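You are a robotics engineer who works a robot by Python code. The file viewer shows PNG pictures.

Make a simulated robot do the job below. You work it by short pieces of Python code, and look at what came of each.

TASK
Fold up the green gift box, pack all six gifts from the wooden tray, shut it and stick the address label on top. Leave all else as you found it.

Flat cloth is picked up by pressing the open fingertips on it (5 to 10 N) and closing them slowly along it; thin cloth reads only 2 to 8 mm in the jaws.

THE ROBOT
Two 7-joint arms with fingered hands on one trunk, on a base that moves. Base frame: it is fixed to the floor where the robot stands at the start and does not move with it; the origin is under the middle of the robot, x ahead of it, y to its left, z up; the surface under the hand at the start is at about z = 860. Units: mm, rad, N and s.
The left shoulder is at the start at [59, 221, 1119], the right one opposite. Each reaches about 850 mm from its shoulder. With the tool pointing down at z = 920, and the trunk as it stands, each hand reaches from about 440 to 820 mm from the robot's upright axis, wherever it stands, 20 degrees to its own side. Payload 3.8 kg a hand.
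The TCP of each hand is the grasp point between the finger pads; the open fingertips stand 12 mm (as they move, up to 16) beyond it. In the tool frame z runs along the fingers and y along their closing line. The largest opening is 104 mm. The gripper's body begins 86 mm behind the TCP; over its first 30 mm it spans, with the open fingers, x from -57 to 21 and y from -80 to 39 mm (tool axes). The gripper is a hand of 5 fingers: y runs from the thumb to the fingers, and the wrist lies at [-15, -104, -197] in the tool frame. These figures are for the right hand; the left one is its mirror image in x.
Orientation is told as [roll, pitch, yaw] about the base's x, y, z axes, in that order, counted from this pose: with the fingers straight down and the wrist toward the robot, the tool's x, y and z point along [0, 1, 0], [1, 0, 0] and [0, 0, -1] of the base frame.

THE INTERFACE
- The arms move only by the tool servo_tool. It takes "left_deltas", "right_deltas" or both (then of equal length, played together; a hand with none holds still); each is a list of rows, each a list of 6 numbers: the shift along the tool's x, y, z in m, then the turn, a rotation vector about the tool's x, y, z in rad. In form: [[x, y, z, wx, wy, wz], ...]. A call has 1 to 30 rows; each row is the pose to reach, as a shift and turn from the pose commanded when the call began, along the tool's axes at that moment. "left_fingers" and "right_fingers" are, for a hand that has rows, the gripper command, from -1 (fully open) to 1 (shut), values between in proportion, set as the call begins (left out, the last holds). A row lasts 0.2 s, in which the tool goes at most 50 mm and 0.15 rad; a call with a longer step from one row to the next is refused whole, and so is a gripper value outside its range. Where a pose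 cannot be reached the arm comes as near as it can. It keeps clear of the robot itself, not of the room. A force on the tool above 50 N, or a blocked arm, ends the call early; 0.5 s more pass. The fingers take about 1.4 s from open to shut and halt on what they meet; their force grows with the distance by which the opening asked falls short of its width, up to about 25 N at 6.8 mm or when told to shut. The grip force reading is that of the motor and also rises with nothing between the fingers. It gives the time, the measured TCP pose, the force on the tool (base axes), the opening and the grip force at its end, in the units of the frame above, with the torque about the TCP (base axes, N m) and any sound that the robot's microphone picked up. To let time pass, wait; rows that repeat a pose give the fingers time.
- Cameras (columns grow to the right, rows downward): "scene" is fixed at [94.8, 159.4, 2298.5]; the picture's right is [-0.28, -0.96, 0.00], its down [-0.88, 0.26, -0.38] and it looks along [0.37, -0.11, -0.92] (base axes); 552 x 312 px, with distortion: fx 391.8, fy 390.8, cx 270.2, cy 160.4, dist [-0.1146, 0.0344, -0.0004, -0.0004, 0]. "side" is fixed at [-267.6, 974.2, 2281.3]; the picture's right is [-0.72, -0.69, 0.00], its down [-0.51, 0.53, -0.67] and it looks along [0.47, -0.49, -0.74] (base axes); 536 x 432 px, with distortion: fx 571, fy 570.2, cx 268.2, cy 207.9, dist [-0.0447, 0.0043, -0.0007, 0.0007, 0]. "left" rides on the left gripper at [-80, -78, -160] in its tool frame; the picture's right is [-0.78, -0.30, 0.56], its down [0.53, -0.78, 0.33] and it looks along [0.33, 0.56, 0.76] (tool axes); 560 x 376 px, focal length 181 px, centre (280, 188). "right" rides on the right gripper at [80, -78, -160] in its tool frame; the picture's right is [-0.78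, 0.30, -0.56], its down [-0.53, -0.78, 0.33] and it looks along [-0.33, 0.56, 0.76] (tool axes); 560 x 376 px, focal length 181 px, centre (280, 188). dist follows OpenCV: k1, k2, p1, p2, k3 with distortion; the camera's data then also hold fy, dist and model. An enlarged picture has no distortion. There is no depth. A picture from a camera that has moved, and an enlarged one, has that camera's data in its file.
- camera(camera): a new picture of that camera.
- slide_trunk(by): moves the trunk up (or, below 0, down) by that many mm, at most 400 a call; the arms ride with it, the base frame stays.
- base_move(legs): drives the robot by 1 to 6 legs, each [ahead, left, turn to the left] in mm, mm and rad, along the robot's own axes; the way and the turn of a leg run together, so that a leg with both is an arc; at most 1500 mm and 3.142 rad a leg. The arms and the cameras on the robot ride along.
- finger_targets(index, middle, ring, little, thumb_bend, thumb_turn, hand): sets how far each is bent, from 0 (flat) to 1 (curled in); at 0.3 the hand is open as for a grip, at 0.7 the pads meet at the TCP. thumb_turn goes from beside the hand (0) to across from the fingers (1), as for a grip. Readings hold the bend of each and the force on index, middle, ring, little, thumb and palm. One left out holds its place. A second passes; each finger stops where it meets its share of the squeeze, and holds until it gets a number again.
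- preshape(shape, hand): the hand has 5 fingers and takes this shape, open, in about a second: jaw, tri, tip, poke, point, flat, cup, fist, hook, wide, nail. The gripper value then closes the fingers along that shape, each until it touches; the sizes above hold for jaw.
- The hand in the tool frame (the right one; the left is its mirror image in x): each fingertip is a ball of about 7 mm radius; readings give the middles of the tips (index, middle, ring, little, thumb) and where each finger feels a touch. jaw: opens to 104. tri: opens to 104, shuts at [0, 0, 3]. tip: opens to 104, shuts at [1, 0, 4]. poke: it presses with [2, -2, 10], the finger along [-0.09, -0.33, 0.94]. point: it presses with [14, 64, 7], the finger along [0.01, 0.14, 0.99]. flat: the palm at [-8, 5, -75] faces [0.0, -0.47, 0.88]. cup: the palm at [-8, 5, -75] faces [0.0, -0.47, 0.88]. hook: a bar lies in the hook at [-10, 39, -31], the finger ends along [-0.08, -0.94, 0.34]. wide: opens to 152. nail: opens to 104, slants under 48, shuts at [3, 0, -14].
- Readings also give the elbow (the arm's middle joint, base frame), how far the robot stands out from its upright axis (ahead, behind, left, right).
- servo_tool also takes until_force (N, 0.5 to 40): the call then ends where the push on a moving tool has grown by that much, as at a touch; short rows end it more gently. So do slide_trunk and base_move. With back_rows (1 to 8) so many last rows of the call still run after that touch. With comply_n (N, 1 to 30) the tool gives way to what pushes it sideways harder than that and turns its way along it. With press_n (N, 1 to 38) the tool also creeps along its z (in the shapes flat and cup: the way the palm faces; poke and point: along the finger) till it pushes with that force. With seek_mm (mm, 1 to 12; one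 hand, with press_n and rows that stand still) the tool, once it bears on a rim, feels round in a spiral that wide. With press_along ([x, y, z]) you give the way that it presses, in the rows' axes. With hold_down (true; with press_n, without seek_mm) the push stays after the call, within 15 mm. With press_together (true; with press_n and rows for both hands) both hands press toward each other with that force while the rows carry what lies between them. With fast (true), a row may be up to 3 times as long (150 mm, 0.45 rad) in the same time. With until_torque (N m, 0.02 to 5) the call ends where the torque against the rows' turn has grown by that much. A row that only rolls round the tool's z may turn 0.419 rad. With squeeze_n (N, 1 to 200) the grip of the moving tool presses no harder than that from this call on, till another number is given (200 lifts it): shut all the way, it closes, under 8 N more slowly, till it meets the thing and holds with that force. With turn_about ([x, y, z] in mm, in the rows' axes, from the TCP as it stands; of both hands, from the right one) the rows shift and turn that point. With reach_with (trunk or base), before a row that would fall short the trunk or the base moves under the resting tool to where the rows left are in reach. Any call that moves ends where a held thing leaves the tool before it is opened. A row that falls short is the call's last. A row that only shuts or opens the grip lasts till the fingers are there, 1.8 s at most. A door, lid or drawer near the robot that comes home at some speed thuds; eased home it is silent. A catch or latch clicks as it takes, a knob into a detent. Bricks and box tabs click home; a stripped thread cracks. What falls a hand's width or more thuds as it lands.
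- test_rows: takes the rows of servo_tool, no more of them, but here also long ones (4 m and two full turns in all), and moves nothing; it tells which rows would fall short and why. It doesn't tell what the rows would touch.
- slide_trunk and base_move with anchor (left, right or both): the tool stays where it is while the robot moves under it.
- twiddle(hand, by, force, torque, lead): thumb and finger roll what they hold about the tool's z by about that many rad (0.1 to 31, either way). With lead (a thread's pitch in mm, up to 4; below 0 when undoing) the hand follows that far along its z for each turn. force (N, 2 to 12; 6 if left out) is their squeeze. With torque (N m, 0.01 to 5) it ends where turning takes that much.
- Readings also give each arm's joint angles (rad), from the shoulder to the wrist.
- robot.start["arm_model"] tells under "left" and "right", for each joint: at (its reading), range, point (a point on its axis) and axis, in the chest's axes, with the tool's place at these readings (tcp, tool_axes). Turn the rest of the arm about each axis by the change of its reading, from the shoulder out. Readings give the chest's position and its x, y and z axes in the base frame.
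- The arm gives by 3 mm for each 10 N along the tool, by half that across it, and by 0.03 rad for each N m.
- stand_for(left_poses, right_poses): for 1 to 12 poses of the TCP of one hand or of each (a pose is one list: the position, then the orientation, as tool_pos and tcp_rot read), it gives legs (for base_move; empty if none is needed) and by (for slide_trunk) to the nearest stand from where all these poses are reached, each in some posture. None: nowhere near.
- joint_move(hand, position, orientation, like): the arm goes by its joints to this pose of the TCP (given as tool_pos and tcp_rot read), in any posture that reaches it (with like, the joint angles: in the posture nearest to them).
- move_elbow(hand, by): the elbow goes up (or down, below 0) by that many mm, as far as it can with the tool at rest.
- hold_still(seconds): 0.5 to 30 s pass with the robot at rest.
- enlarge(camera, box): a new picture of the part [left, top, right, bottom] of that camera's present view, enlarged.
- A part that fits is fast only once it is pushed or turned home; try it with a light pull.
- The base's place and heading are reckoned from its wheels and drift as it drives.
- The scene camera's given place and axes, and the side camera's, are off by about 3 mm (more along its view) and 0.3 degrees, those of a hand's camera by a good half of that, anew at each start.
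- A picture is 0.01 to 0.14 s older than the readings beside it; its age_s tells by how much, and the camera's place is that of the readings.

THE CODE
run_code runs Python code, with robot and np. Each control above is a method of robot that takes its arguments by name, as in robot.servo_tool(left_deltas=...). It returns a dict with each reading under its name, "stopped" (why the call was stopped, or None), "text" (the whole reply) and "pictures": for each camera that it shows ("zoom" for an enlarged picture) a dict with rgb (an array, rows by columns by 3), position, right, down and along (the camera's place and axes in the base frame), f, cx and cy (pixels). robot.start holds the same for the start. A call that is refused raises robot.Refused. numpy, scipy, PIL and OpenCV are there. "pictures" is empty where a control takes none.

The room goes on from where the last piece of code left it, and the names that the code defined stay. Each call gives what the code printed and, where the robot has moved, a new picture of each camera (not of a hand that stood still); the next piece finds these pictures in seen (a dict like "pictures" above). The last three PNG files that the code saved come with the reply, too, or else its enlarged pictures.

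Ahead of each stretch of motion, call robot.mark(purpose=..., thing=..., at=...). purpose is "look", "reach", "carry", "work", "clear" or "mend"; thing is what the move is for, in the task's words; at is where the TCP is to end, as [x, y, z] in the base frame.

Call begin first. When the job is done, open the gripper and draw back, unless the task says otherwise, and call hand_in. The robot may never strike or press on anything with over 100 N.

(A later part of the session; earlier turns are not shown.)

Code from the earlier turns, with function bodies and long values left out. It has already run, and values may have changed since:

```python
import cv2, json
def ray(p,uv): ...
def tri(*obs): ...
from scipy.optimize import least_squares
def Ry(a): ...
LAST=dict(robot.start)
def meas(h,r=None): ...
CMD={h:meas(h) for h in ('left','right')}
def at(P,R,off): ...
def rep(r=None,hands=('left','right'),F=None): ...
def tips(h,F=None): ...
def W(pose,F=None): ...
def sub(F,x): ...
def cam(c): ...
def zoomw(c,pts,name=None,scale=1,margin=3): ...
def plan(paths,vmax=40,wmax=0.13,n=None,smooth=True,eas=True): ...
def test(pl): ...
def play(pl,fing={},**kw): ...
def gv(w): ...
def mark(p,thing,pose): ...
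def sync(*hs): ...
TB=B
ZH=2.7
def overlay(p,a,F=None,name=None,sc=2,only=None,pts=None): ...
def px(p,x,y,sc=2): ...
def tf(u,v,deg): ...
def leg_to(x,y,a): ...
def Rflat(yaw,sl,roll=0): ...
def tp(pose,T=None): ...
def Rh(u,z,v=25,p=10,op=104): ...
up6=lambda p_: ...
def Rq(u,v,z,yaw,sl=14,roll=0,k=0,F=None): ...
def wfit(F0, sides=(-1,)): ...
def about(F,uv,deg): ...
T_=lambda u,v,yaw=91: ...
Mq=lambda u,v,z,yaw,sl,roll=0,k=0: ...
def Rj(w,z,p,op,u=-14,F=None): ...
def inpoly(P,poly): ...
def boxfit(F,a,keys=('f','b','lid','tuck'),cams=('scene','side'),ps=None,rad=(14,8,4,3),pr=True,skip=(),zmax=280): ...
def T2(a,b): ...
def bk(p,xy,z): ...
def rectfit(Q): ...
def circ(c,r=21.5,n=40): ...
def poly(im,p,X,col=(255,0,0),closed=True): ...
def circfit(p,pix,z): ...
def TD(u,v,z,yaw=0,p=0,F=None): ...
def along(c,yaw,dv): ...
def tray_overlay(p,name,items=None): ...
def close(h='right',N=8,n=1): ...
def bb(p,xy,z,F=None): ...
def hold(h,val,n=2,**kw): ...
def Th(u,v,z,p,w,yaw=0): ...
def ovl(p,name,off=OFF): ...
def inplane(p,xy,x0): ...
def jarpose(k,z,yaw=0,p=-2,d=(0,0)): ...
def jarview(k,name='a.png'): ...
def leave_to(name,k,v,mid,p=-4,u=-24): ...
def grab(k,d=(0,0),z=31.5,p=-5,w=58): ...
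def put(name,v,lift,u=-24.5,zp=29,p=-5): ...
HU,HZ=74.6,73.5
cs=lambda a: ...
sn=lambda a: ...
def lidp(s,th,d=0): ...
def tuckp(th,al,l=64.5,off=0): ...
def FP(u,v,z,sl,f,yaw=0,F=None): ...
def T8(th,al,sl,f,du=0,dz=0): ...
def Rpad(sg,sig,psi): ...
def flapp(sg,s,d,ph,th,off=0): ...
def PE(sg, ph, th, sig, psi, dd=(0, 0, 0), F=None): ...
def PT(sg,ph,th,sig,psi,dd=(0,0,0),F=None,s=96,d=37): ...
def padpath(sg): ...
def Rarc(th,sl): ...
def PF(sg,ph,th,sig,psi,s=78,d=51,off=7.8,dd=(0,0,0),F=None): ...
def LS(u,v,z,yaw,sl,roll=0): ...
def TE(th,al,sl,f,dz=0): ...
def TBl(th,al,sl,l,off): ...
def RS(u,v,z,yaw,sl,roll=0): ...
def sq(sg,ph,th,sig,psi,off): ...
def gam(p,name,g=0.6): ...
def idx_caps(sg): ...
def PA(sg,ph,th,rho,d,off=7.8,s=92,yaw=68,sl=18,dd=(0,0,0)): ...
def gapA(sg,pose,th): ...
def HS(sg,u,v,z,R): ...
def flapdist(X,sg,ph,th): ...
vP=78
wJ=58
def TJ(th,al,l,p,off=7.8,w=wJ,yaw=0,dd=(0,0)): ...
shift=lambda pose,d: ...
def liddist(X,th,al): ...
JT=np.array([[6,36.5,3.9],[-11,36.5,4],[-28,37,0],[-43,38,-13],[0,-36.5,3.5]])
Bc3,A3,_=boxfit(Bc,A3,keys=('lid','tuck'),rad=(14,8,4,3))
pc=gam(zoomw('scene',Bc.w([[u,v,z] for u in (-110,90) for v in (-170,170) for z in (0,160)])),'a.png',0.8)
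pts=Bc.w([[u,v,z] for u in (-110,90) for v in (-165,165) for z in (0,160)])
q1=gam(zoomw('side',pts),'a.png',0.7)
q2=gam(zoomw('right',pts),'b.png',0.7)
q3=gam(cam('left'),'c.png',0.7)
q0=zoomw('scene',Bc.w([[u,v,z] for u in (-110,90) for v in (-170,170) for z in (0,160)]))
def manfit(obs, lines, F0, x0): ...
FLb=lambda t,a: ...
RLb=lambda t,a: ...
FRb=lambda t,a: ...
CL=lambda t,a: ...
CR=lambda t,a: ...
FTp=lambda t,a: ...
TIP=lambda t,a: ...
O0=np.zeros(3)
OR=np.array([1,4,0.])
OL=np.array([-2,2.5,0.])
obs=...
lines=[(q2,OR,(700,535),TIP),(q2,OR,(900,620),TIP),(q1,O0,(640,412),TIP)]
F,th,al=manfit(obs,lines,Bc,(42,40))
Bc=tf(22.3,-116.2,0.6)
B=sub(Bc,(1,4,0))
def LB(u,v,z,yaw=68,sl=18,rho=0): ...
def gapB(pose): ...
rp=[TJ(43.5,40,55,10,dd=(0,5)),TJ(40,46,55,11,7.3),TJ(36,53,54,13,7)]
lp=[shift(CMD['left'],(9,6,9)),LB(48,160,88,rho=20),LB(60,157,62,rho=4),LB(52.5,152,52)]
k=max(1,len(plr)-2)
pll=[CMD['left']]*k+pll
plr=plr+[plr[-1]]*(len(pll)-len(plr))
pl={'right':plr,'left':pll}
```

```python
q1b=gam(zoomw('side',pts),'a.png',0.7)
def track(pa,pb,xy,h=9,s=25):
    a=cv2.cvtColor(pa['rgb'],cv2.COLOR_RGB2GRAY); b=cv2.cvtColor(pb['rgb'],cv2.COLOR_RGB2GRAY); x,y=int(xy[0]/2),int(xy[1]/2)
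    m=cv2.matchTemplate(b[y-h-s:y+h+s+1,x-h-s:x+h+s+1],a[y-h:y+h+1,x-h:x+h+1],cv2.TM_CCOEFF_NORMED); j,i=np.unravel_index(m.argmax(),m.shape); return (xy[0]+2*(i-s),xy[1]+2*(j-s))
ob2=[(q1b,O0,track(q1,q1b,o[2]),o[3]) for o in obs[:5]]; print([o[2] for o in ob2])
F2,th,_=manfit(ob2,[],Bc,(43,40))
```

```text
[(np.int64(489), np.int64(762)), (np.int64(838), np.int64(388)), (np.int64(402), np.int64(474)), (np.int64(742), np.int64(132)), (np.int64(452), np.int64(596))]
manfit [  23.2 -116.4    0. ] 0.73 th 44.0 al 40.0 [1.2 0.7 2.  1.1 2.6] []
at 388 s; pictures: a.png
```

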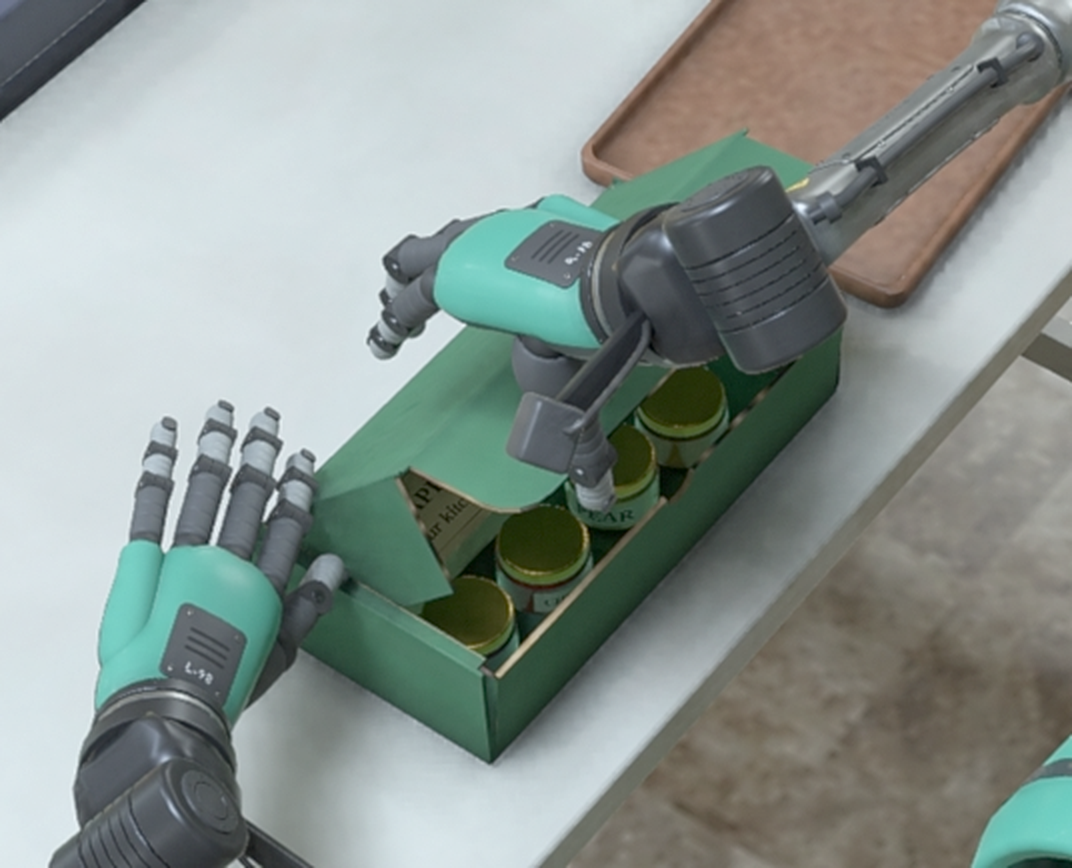

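```python
Bc=tf(22.0,-116.2,0.8); B=sub(Bc,(1,4,0)); sync('right','left')
rp=[TJ(47,40,54,10,dd=(0,8)),TJ(45,41,54,10,8),TJ(40,47,54,11,7.3),TJ(36,53,54,13,7)]
lp=[shift(CMD['left'],(9,6,9)),LB(47,160,88,rho=20),LB(58,157,62,rho=4),LB(49.5,152,52)]
plr=plan({'right':rp},vmax=8)['right']; pll=plan({'left':lp},vmax=16,wmax=0.14)['left']
k=max(1,len(plr)-2); pll=[CMD['left']]*k+pll; plr=plr+[plr[-1]]*(len(pll)-len(plr)); pl={'right':plr,'left':pll}
mark('work','tuck flap of the lid',rp[-1])
r=play(pl,{'right':gv(wJ)}); rep(r)
print(tips('right').round(0).tolist(),tips('left').round(0).tolist(),r.get('right_touch'))
pts=Bc.w([[u,v,z] for u in (-110,90) for v in (-165,165) for z in (0,160)])
q1=gam(zoomw('side',pts),'a.png',0.7); q2=gam(zoomw('right',pts),'b.png',0.7); q3=gam(cam('left'),'c.png',0.7)
```

```text
t=392.5 stopped=None | left joints allow a turn about the tool's z of: [1.222, -3.84] | right joints allow a turn about the tool's z of: [1.571, -3.142]
  left box [ 66.4 213.5  -6.8] err [ 1.2  4.2 -2.7] 1.0 F [ 5.1  5.4 -2. ] w 96.1 ff [7.1, 0.0, 0.1, 0.1, 0.1, 0.0] q [ 0.88  0.8  -0.44  1.34  1.58 -1.32 -0.97]
  right box [-54.2  78.7 157.7] err [-1.1  0.7  2.6] 0.7 F [-3.2 -2.6  5.4] w 57.9 ff [5.3, 0.2, 0.0, 0.1, 2.6, 0.0] q [ 1.81  0.1  -1.43  1.8   0.78 -1.69  1.52]
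[[-25.0, 84.0, 161.0], [-21.0, 67.0, 161.0], [-27.0, 52.0, 164.0], [-29.0, 36.0, 176.0], [-95.0, 78.0, 145.0]] [[94.0, 129.0, 34.0], [116.0, 125.0, 30.0], [132.0, 142.0, 33.0], [145.0, 171.0, 41.0], [48.0, 154.0, 49.0]] [[5.2, 29.4, 9.2], None, None, None, [-1.1, -37.2, 3.1]]
at 392 s; pictures: scene, right, left, side, a.png, b.png, c.png
```

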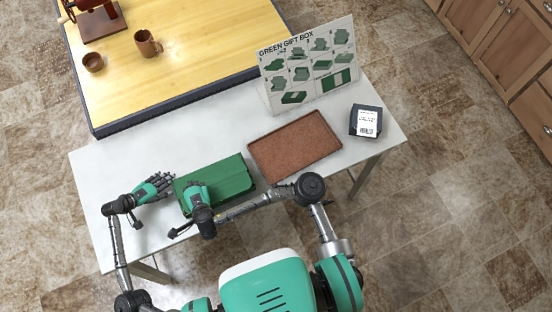

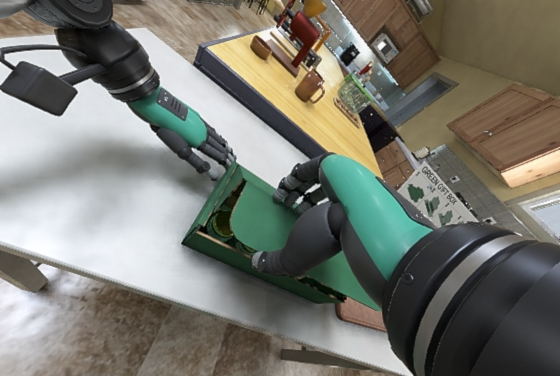

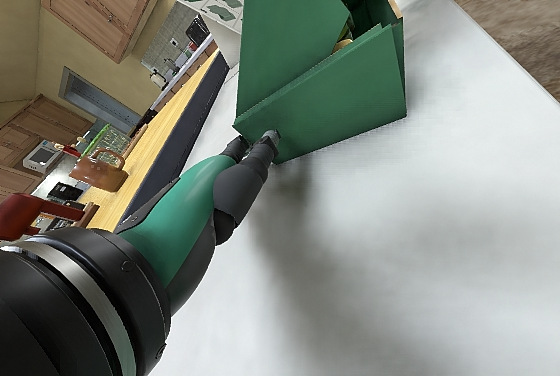

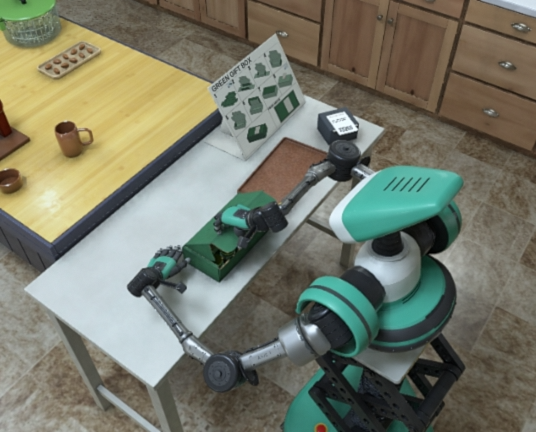

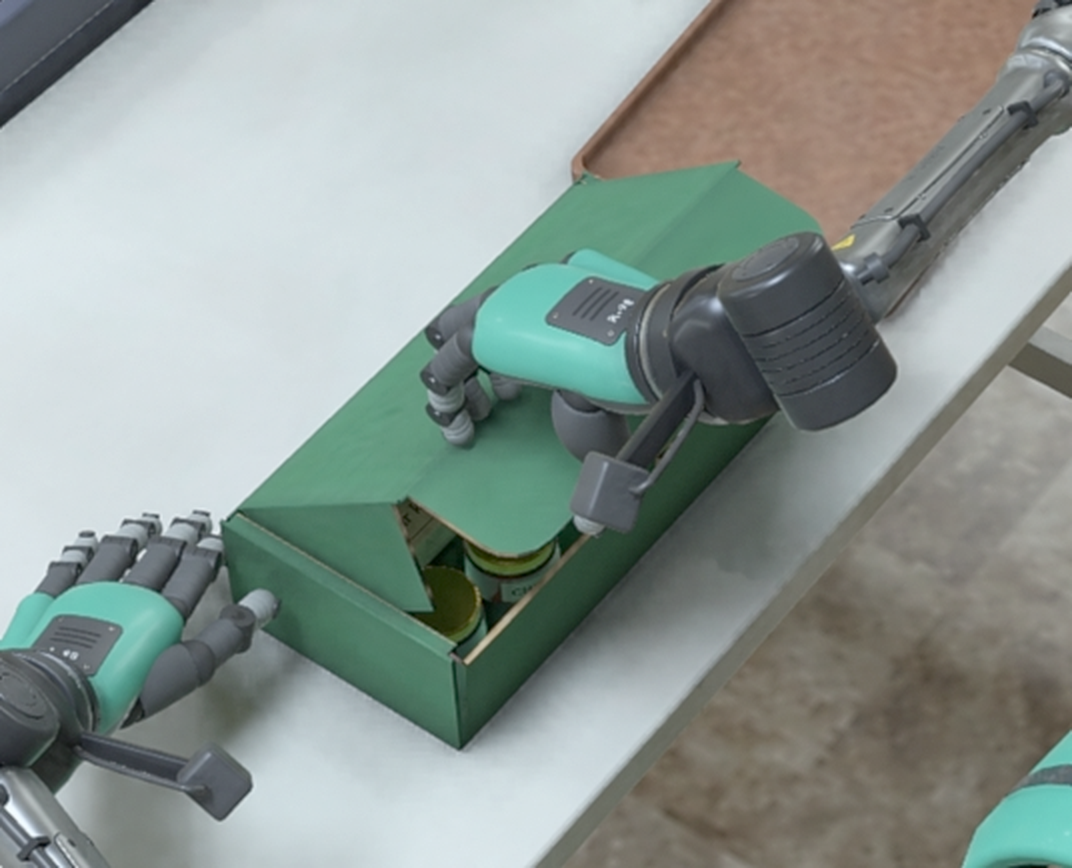

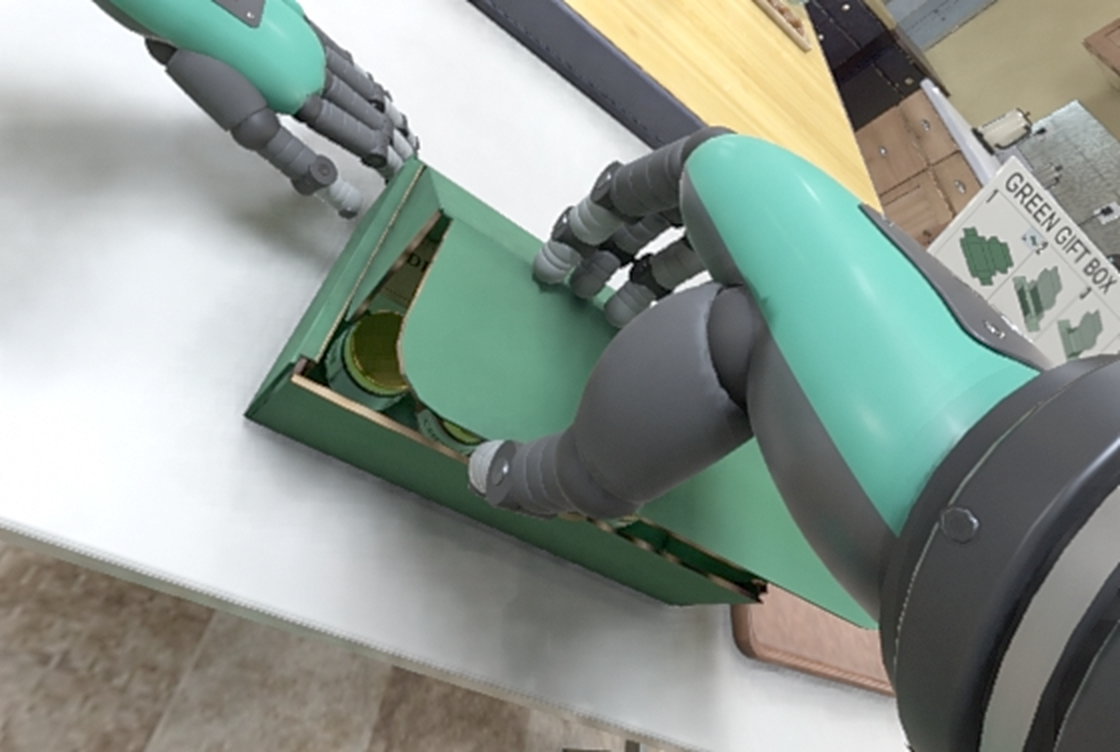

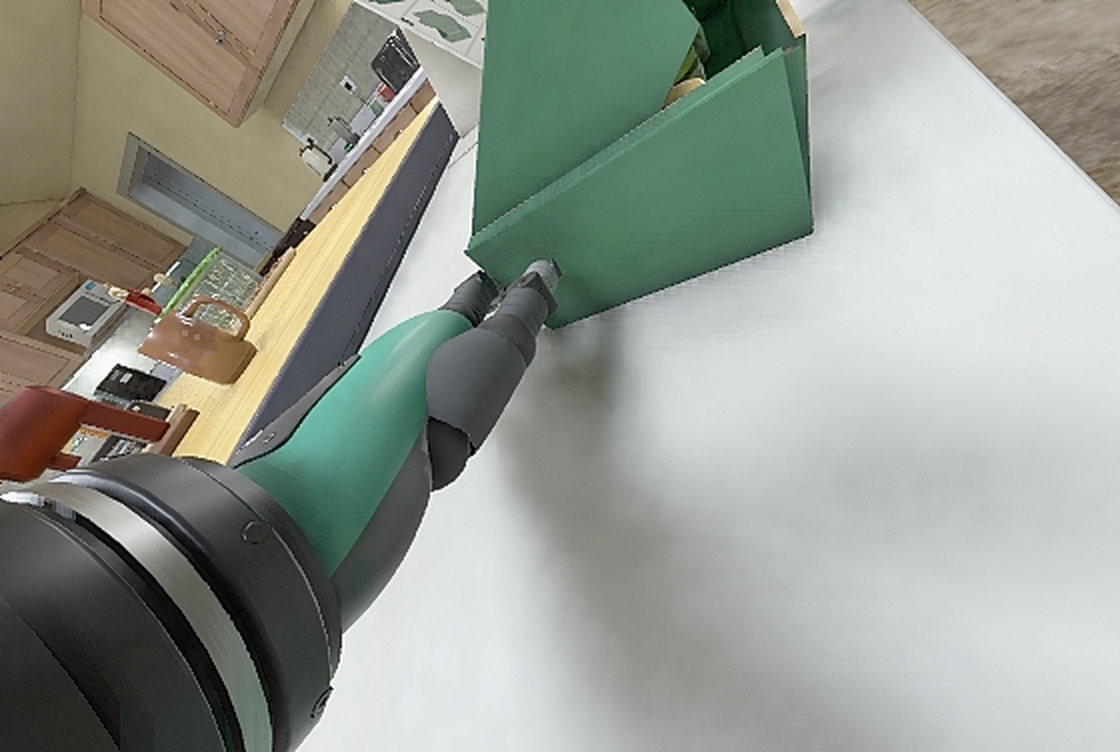

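```python
obs=[(q1,O0,(461,748),FLb),(q1,O0,(406,499),CL),(q1,O0,(738,162),CR),(q1,O0,(431,611),FTp),
     (q2,OR,(246,416),FLb),(q2,OR,(442,211),CL),(q3,OL,(812,234),FLb),(q3,OL,(552,329),RLb),(q3,OL,(699,22),FTp)]
lines=[(q2,OR,(690,543),TIP),(q2,OR,(850,621),TIP),(q2,OR,(470,430),TIP),(q1,O0,(560,533),TIP)]
F,th,al=manfit(obs,lines,Bc,(36,50)); Bn=sub(F,(1,4,0))
print(tips('right',Bn).round(1).tolist(),tips('left',Bn).round(0).tolist()); print('tip',tuckp(th,al).round(1),'crease',lidp(134.5,th).round(1))
P,R=meas('right'); X=tips('right',Bn)[4]; rel=np.array([X[0],X[2]])-lidp(134.5,th); print('thumb l,off',rel@[-cs(th-al),sn(th-al)],rel@[sn(th-al),cs(th-al)])
q4=gam(zoomw('right',Bn.w([[u,v,z] for u in (-115,-70) for v in (50,110) for z in (125,160)])),'a.png',0.7)
q5=gam(zoomw('side',Bc.w([[u,v,z] for u in (-110,0) for v in (50,130) for z in (110,170)])),'b.png',0.7)
```

```text
manfit [  36.  -118.6    0. ] 0.65 th 35.5 al 45.7 [2.8 5.3 1.7 0.6 2.2 1.1 1.8 1.4 3. ] [ 0.3 -0.9 -0.1  0.6]
[[-39.0, 86.5, 160.6], [-35.5, 69.8, 161.1], [-40.6, 54.1, 163.7], [-42.7, 38.1, 175.9], [-109.5, 80.1, 144.8]] [[80.0, 132.0, 34.0], [101.0, 127.0, 30.0], [118.0, 145.0, 33.0], [130.0, 174.0, 41.0], [34.0, 157.0, 49.0]]
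tip [-98.3 140.2] crease [-34.9 151.7]
thumb l,off 74.66435261557731 6.456370359275311
at 392 s; pictures: a.png, b.png
```

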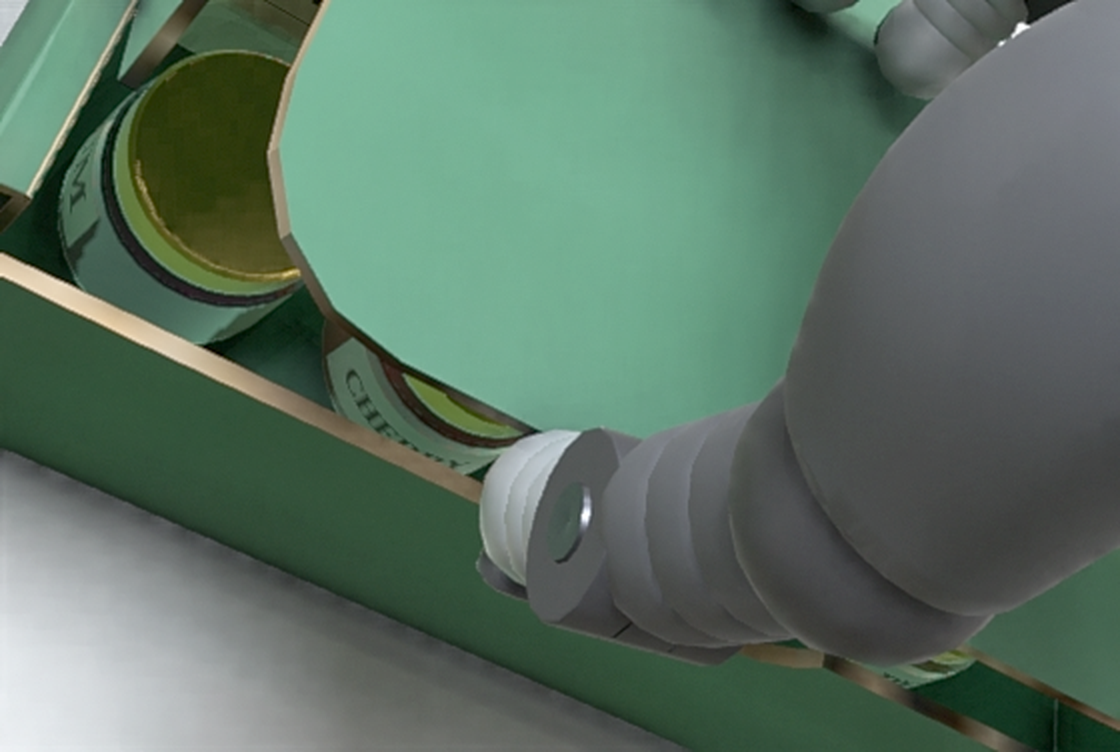

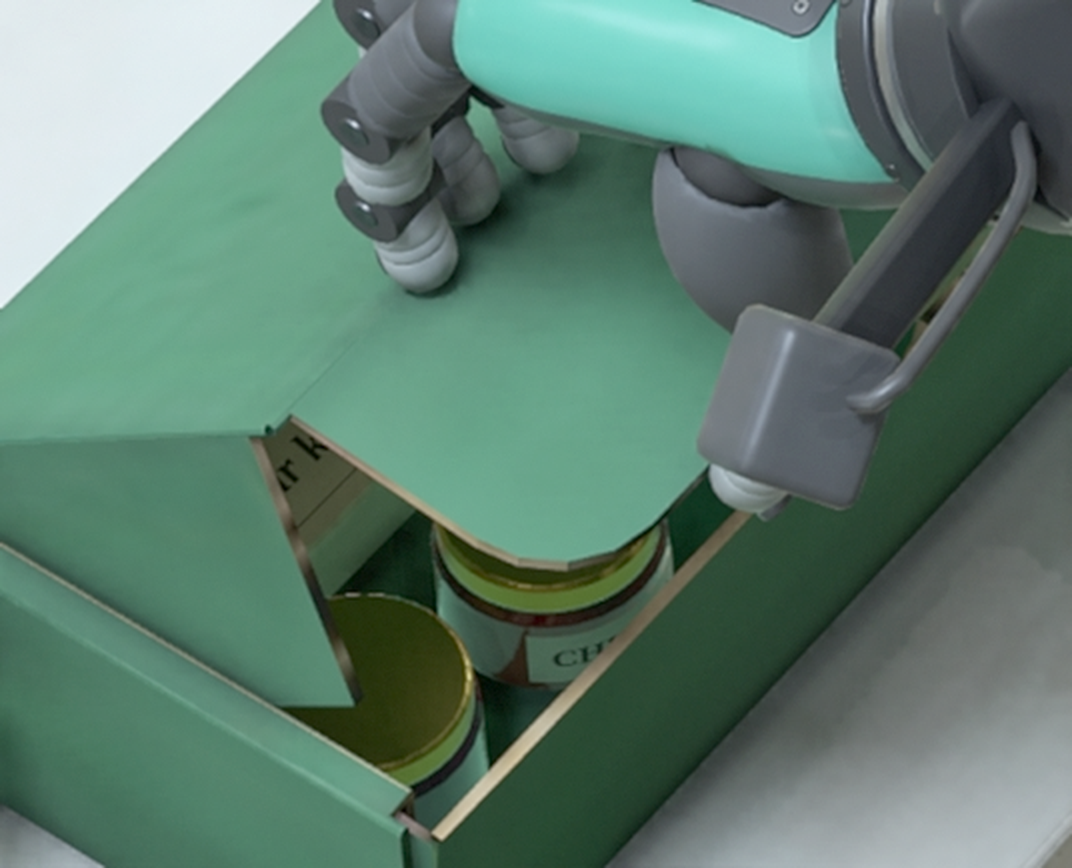

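```python
Bc=tf(32.5,-118.6,0.65); B=sub(Bc,(1,4,0))
def TJ2(th,al,l,off,foff):
    q=tuckp(th,al,l,off)
    def g(p):
        m=q+73*np.array([cs(p),sn(p)]); rel=m-[HU,HZ]; s=rel@[-cs(th),sn(th)]; return (-(rel@[-sn(th),-cs(th)]) if s<134.5 else np.linalg.norm(m-lidp(134.5,th)))-foff
    from scipy.optimize import brentq
    p=brentq(g,-12,40); print('pitch',round(p,1)); return Th(q[0],vP+2,q[1],p,wJ)
rp=[TJ2(35.5,43,68,12,6.5),TJ2(35.5,43,54,9.5,6.5)]
vP=80
rp+=[TJ(35,54,53,13,7)]
lp=[shift(CMD['left'],(8,3,0)),LB(52,153,52),LB(50.5,152,52)]
print(B.l(CMD['right'][0]).round(1),[B.l(p[0]).round(1).tolist() for p in rp])
mark('mend','tuck flap of the lid',rp[-1])
pl=plan({'right':rp,'left':lp},vmax=6,wmax=0.07); print(len(pl['left']))
r=play(pl); rep(r)
print(tips('right').round(0).tolist(),tips('left').round(0).tolist(),r.get('right_touch'))
pts=Bc.w([[u,v,z] for u in (-110,90) for v in (-165,165) for z in (0,160)])
q1=gam(zoomw('side',pts),'a.png',0.7); q2=gam(zoomw('right',pts),'b.png',0.7); q3=gam(cam('left'),'c.png',0.7)
```

```text
pitch 1.7
pitch -5.6
[-63.8  80.4 155.1] [[-67.5, 80.0, 159.2], [-53.0, 80.0, 153.9], [-53.2, 80.0, 151.6]]
12
t=395.6 stopped=stopped in row 12 (right hand): the held thing left the tool; the commanded pose is now the measured one | left joints allow a turn about the tool's z of: [1.047, -3.84] | right joints allow a turn about the tool's z of: [1.396, -2.967] | stopped in row 12 (right hand): the held thing left the tool; the commanded pose is now the measured one
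  left box [ 66.4 209.8  -5. ] err [0. 0. 0.] 0.0 F [-0.7  0.  -0.3] w 96.1 ff [0.0, 0.0, 0.0, 0.0, 0.0, 0.0] q [ 0.93  0.77 -0.46  1.28  1.57 -1.33 -1.  ]
  right box [-53.7  81.  151.6] err [0. 0. 0.] 0.0 F [-0.8  0.1  1.4] w 57.1 ff [0.0, 0.0, 0.1, 0.1, 1.0, 0.1] q [ 1.8   0.1  -1.44  1.76  0.78 -1.66  1.49]
[[-18.0, 87.0, 156.0], [-17.0, 70.0, 156.0], [-18.0, 54.0, 159.0], [-19.0, 38.0, 171.0], [-90.0, 82.0, 141.0]] [[89.0, 122.0, 36.0], [114.0, 120.0, 32.0], [131.0, 137.0, 35.0], [143.0, 166.0, 44.0], [46.0, 150.0, 50.0]] [None, None, None, None, [3.8, -42.8, 10.6]]
at 396 s; pictures: scene, right, left, side, a.png, b.png, c.png
```

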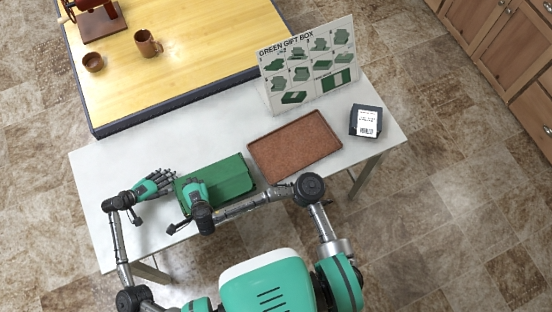

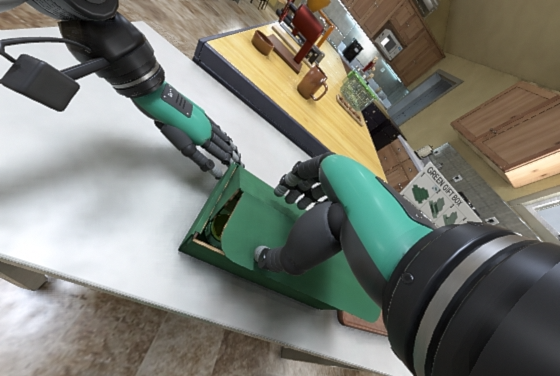

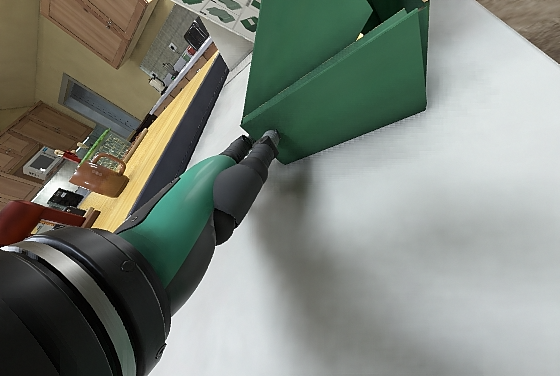

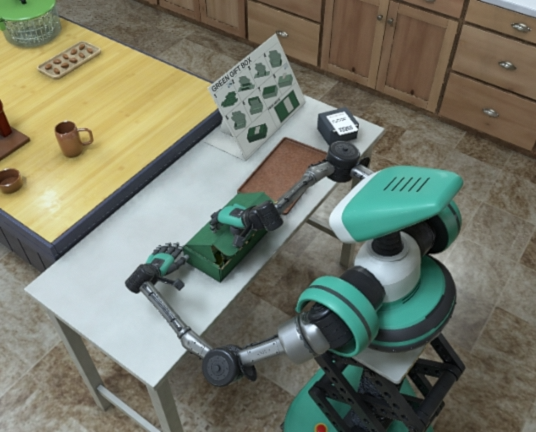

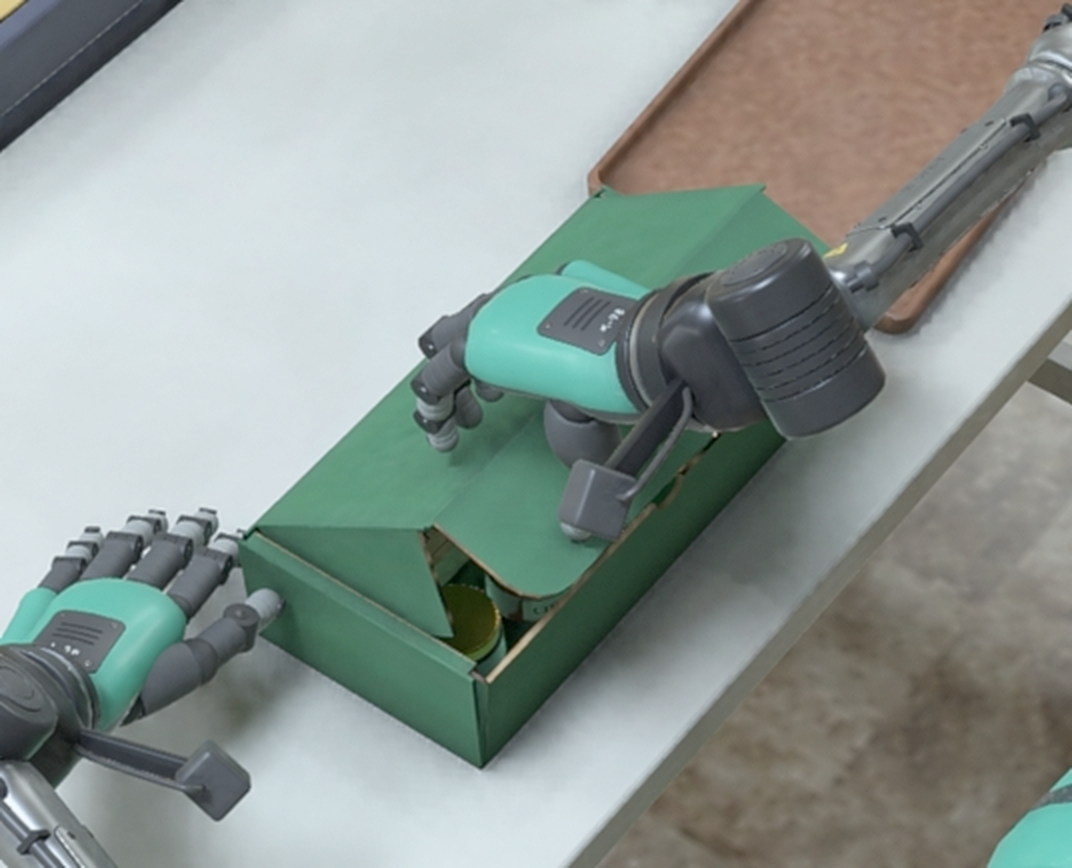

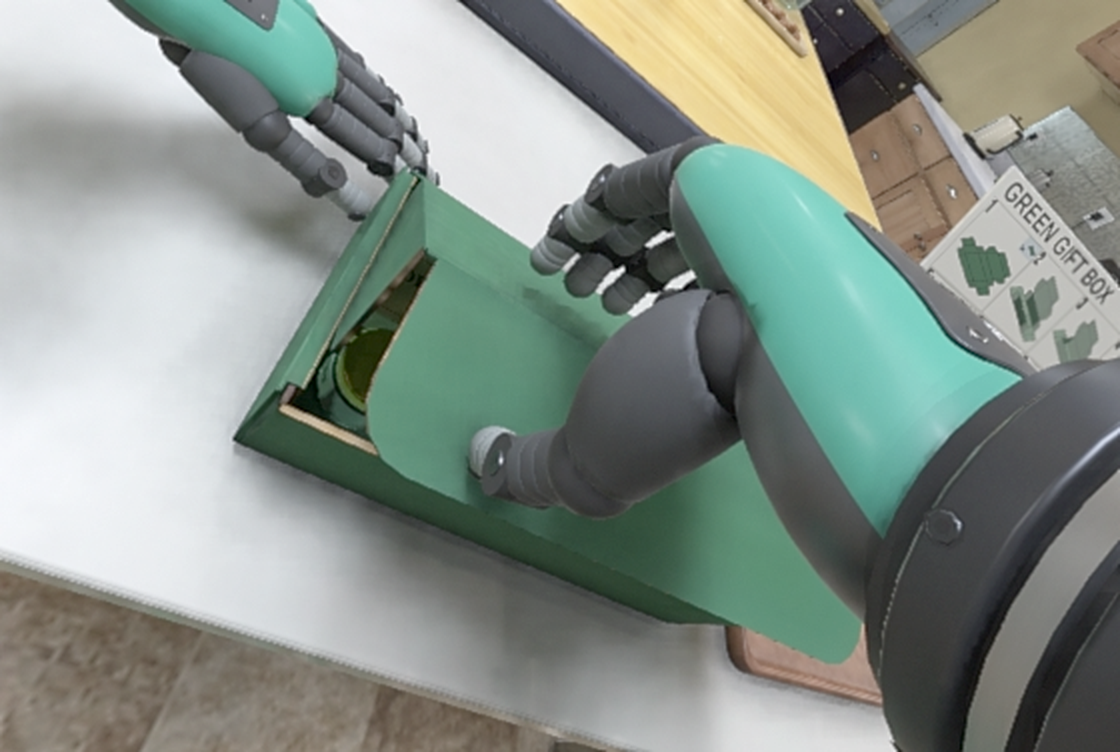

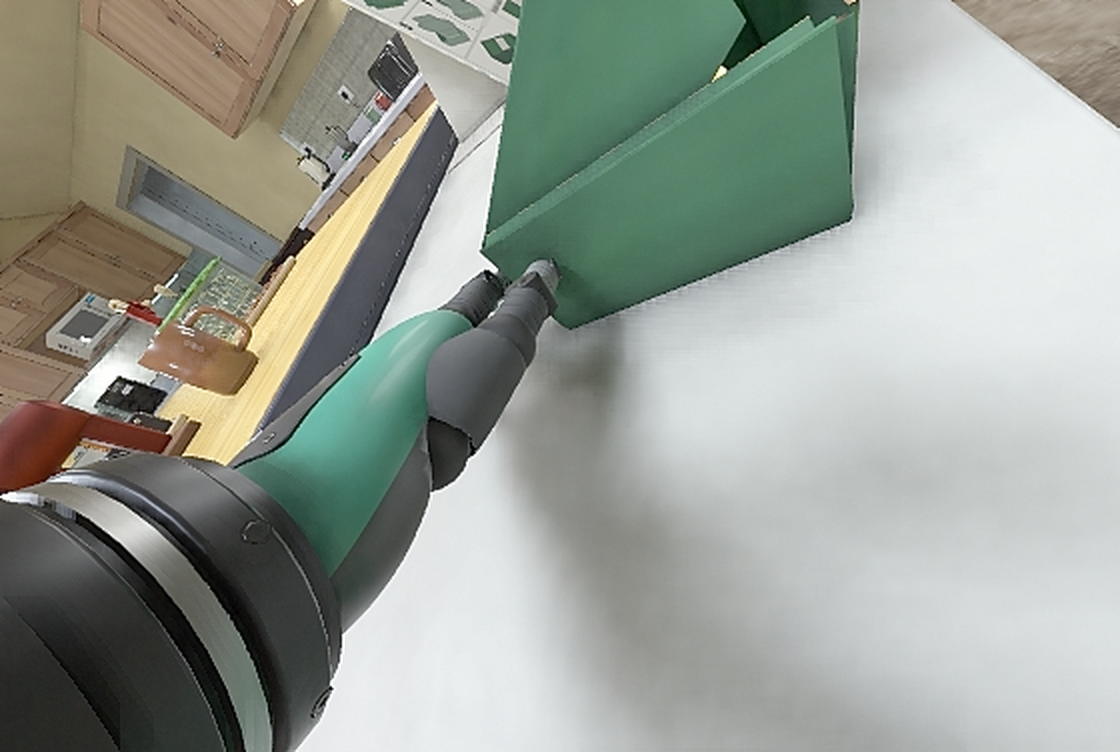

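```python
obs=[(q1,O0,(483,767),FLb),(q1,O0,(429,527),CL),(q1,O0,(765,185),CR),(q1,O0,(452,637),FTp),
     (q2,OR,(234,439),FLb),(q2,OR,(426,252),CL),(q3,OL,(851,219),FLb),(q3,OL,(569,328),RLb),(q3,OL,(746,20),FTp)]
lines=[(q2,OR,(430,488),TIP),(q2,OR,(600,562),TIP),(q2,OR,(780,643),TIP),(q1,O0,(590,565),TIP)]
F,th,al=manfit(obs,lines,Bc,(36,50)); Bn=sub(F,(1,4,0))
def rel_thumb(F_,th,al):
    X=tips('right',F_)[4]; rel=np.array([X[0],X[2]])-lidp(134.5,th); return X.round(1),(rel@[-cs(th-al),sn(th-al)]).round(1),(rel@[sn(th-al),cs(th-al)]).round(1)
print(rel_thumb(Bn,th,al),tips('left',Bn).round(0).tolist())
print('right cam only',bb(q2,(234,439),1.5,Bn),bb(q2,(281,406),73,Bn),bb(q2,(377,452),73,Bn),tri(px(q2,426,252),px(q1,429,527))[0].round(1))
print('left cam only',bb(q3,(851,219),1.5,Bn),bb(q3,(569,328),1.5,Bn),'side',bb(q1,(483,767),1.5,F),bb(q1,(487,680),73,F),bb(q1,(640,520),73,F))
```

```text
manfit [  34.6 -121.4    0. ] 0.73 th 32.6 al 53.3 [1.7 2.4 1.4 2.1 1.3 0.6 0.6 0.6 3.7] [ 1.8  0.7  0.1 -0.2]
(array([-91.6,  84.5, 141.3]), np.float64(51.1), np.float64(14.3)) [[87.0, 125.0, 36.0], [112.0, 123.0, 32.0], [129.0, 140.0, 35.0], [142.0, 169.0, 44.0], [44.0, 153.0, 50.0]]
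right cam only [-70.5 142.7   1.5] [-77.2 139.2  73. ] [-77.6  98.7  73. ] [ 546.1  354.7 1018.6]
left cam only [-73.5 139.8   1.5] [ 68.7 140.1   1.5] side [-69.1 140.8   1.5] [-75.5 138.9  73. ] [-76.2  24.1  73. ]
at 396 s; pictures: none, as the robot has not moved
```

```python
A5=dict(A3); A5.update(lid=93.7-th,tuck=al,f=85,flL=88,flR=88)
q0=zoomw('scene',pts); overlay(dict(q0,rgb=(255*(q0['rgb']/255.)**0.7).astype(np.uint8)),A5,F,'a.png',only=['lid','tuck','f','oL','oR'])
q4=zoomw('right',Bn.w([[u,v,z] for u in (-105,-30) for v in (60,140) for z in (120,155)])); overlay(dict(q4,rgb=(255*(q4['rgb']/255.)**0.7).astype(np.uint8)),A5,Bn,'b.png',only=['lid','tuck','f','oL','flL'])
overlay(dict(q1,rgb=(255*(q1['rgb']/255.)**0.7).astype(np.uint8)),A5,F,'c.png',only=['lid','tuck','f','oL','flL'],pts=Bn.w(tips('right',Bn)-[1,4,0]))
print(ZH)
```

```text
2.7
at 396 s; pictures: a.png, b.png, c.png
```

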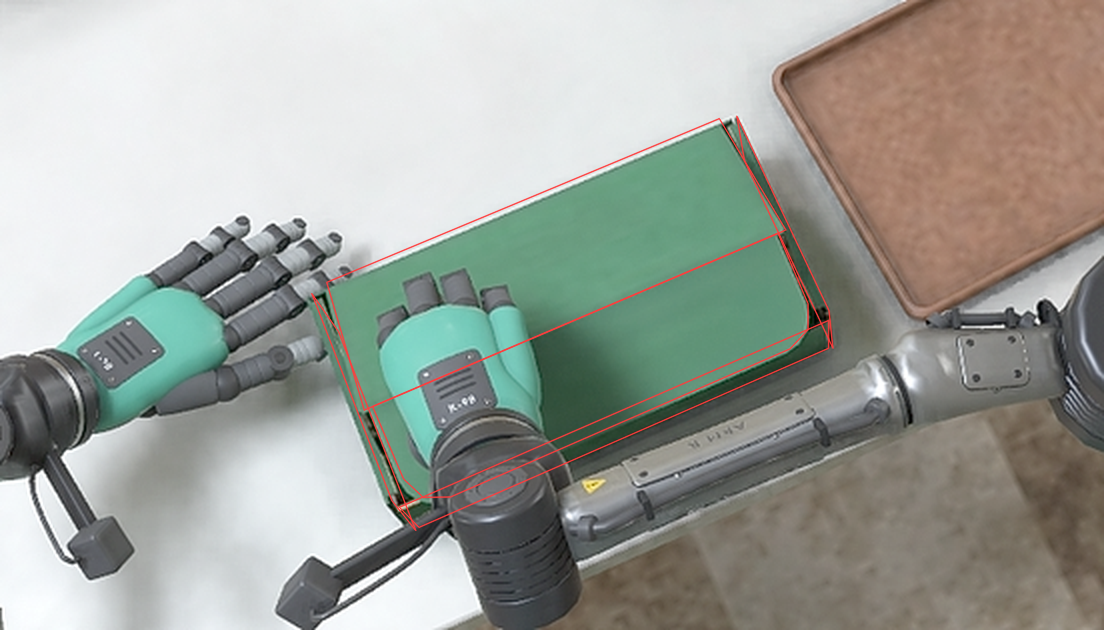

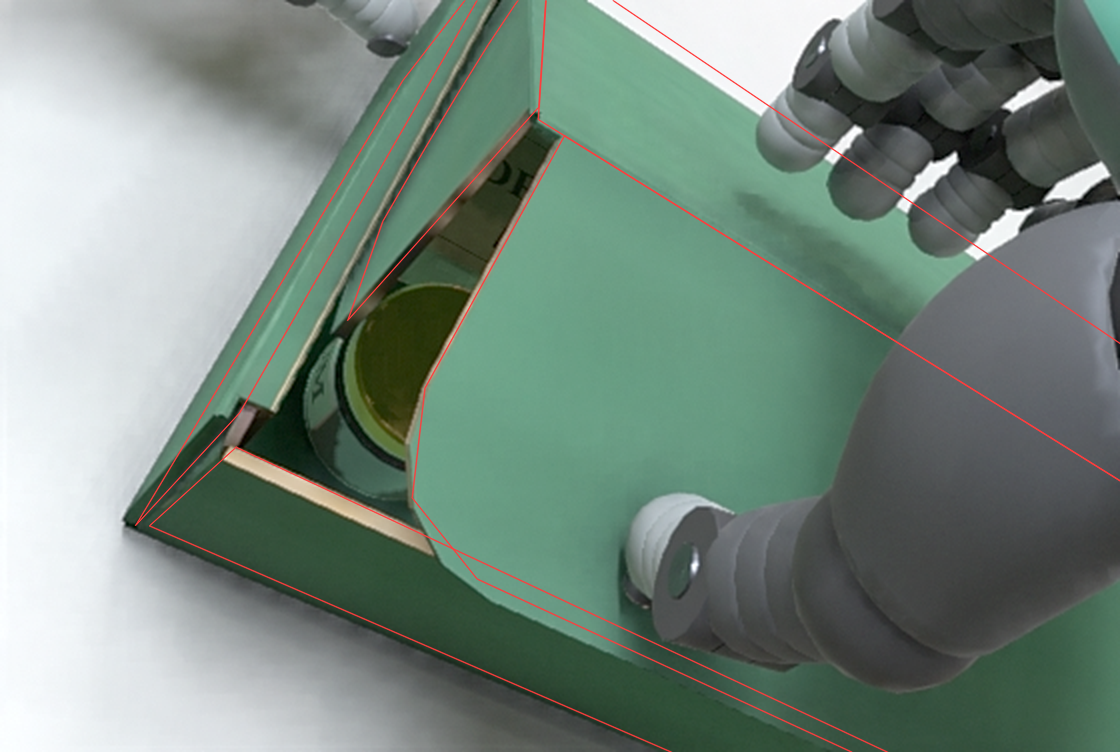

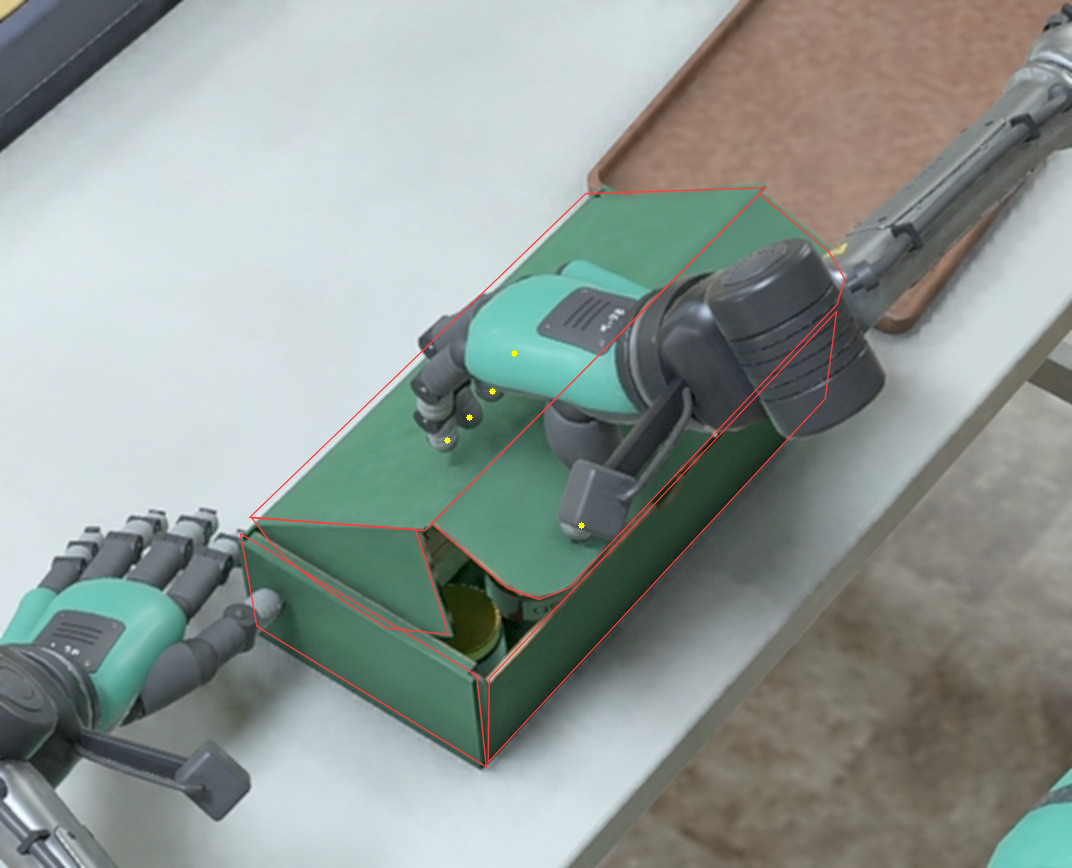

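```python
HU=70.7
F,th,al=manfit(obs,lines,Bc,(36,50)); Bc=F; B=sub(F,(1,4,0)); print(rel_thumb(B,th,al))
sync('right','left'); vP=84
rp=[TJ(33.5,64,51,16,7.5,dd=(0.5,0)),TJ(32,80,49,21,6,dd=(2,0)),TJ(31,100,47,22,4.8,dd=(4,0))]
print([tp(p,JT)[[1,4]].round(0).tolist() for p in rp])
lp=[shift(CMD['left'],(-2.5,-0.5,0))]
pl=plan({'right':rp},vmax=8,wmax=0.07); n=len(pl['right']); pll=plan({'left':lp},n=2,eas=False)['left']; pl['left']=pll+[pll[-1]]*(n-2)
mark('work','tuck flap of the lid',rp[-1])
r=play(pl); rep(r)
print(tips('right').round(0).tolist(),tips('left').round(0).tolist(),r.get('right_touch'))
q1=gam(zoomw('side',pts),'a.png',0.7); q2=gam(zoomw('right',pts),'b.png',0.7); q3=gam(cam('left'),'c.png',0.7)
```

```text
manfit [  36.1 -120.9    0. ] 0.89 th 33.7 al 53.5 [1.  1.6 0.6 3.6 1.1 0.9 0.6 0.6 1.7] [ 1.3  0.4  0.1 -0.3]
(array([-92.8,  84.3, 141.3]), np.float64(50.8), np.float64(11.2))
[[[-18.0, 73.0, 148.0], [-89.0, 84.0, 128.0]], [[-10.0, 73.0, 138.0], [-79.0, 84.0, 112.0]], [[6.0, 73.0, 127.0], [-62.0, 84.0, 101.0]]]
t=397.5 stopped=None | left joints allow a turn about the tool's z of: [1.047, -3.84] | right joints allow a turn about the tool's z of: [1.571, -3.142]
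  left box [ 62.5 212.3  -4.6] err [1.2 0.9 0.4] 0.2 F [ 2.1 -0.2  0.1] w 96.1 ff [1.8, 0.0, 0.0, 0.0, 0.0, 0.0] q [ 0.92  0.77 -0.46  1.3   1.57 -1.33 -0.99]
  right box [-33.1  84.4 119.7] err [-3.7  0.4  2.2] 0.6 F [-5.5 -1.2  3. ] w 58.7 ff [0.0, 0.0, 0.0, 0.1, 5.1, 0.1] q [ 1.75  0.11 -1.56  1.78  0.56 -1.58  1.57]
[[2.0, 90.0, 130.0], [2.0, 74.0, 130.0], [1.0, 58.0, 133.0], [-2.0, 42.0, 145.0], [-67.0, 85.0, 104.0]] [[86.0, 125.0, 36.0], [110.0, 122.0, 32.0], [127.0, 140.0, 36.0], [139.0, 169.0, 44.0], [42.0, 153.0, 50.0]] [None, None, None, None, [0.1, -34.5, 7.1]]
at 397 s; pictures: scene, right, side, a.png, b.png, c.png
```

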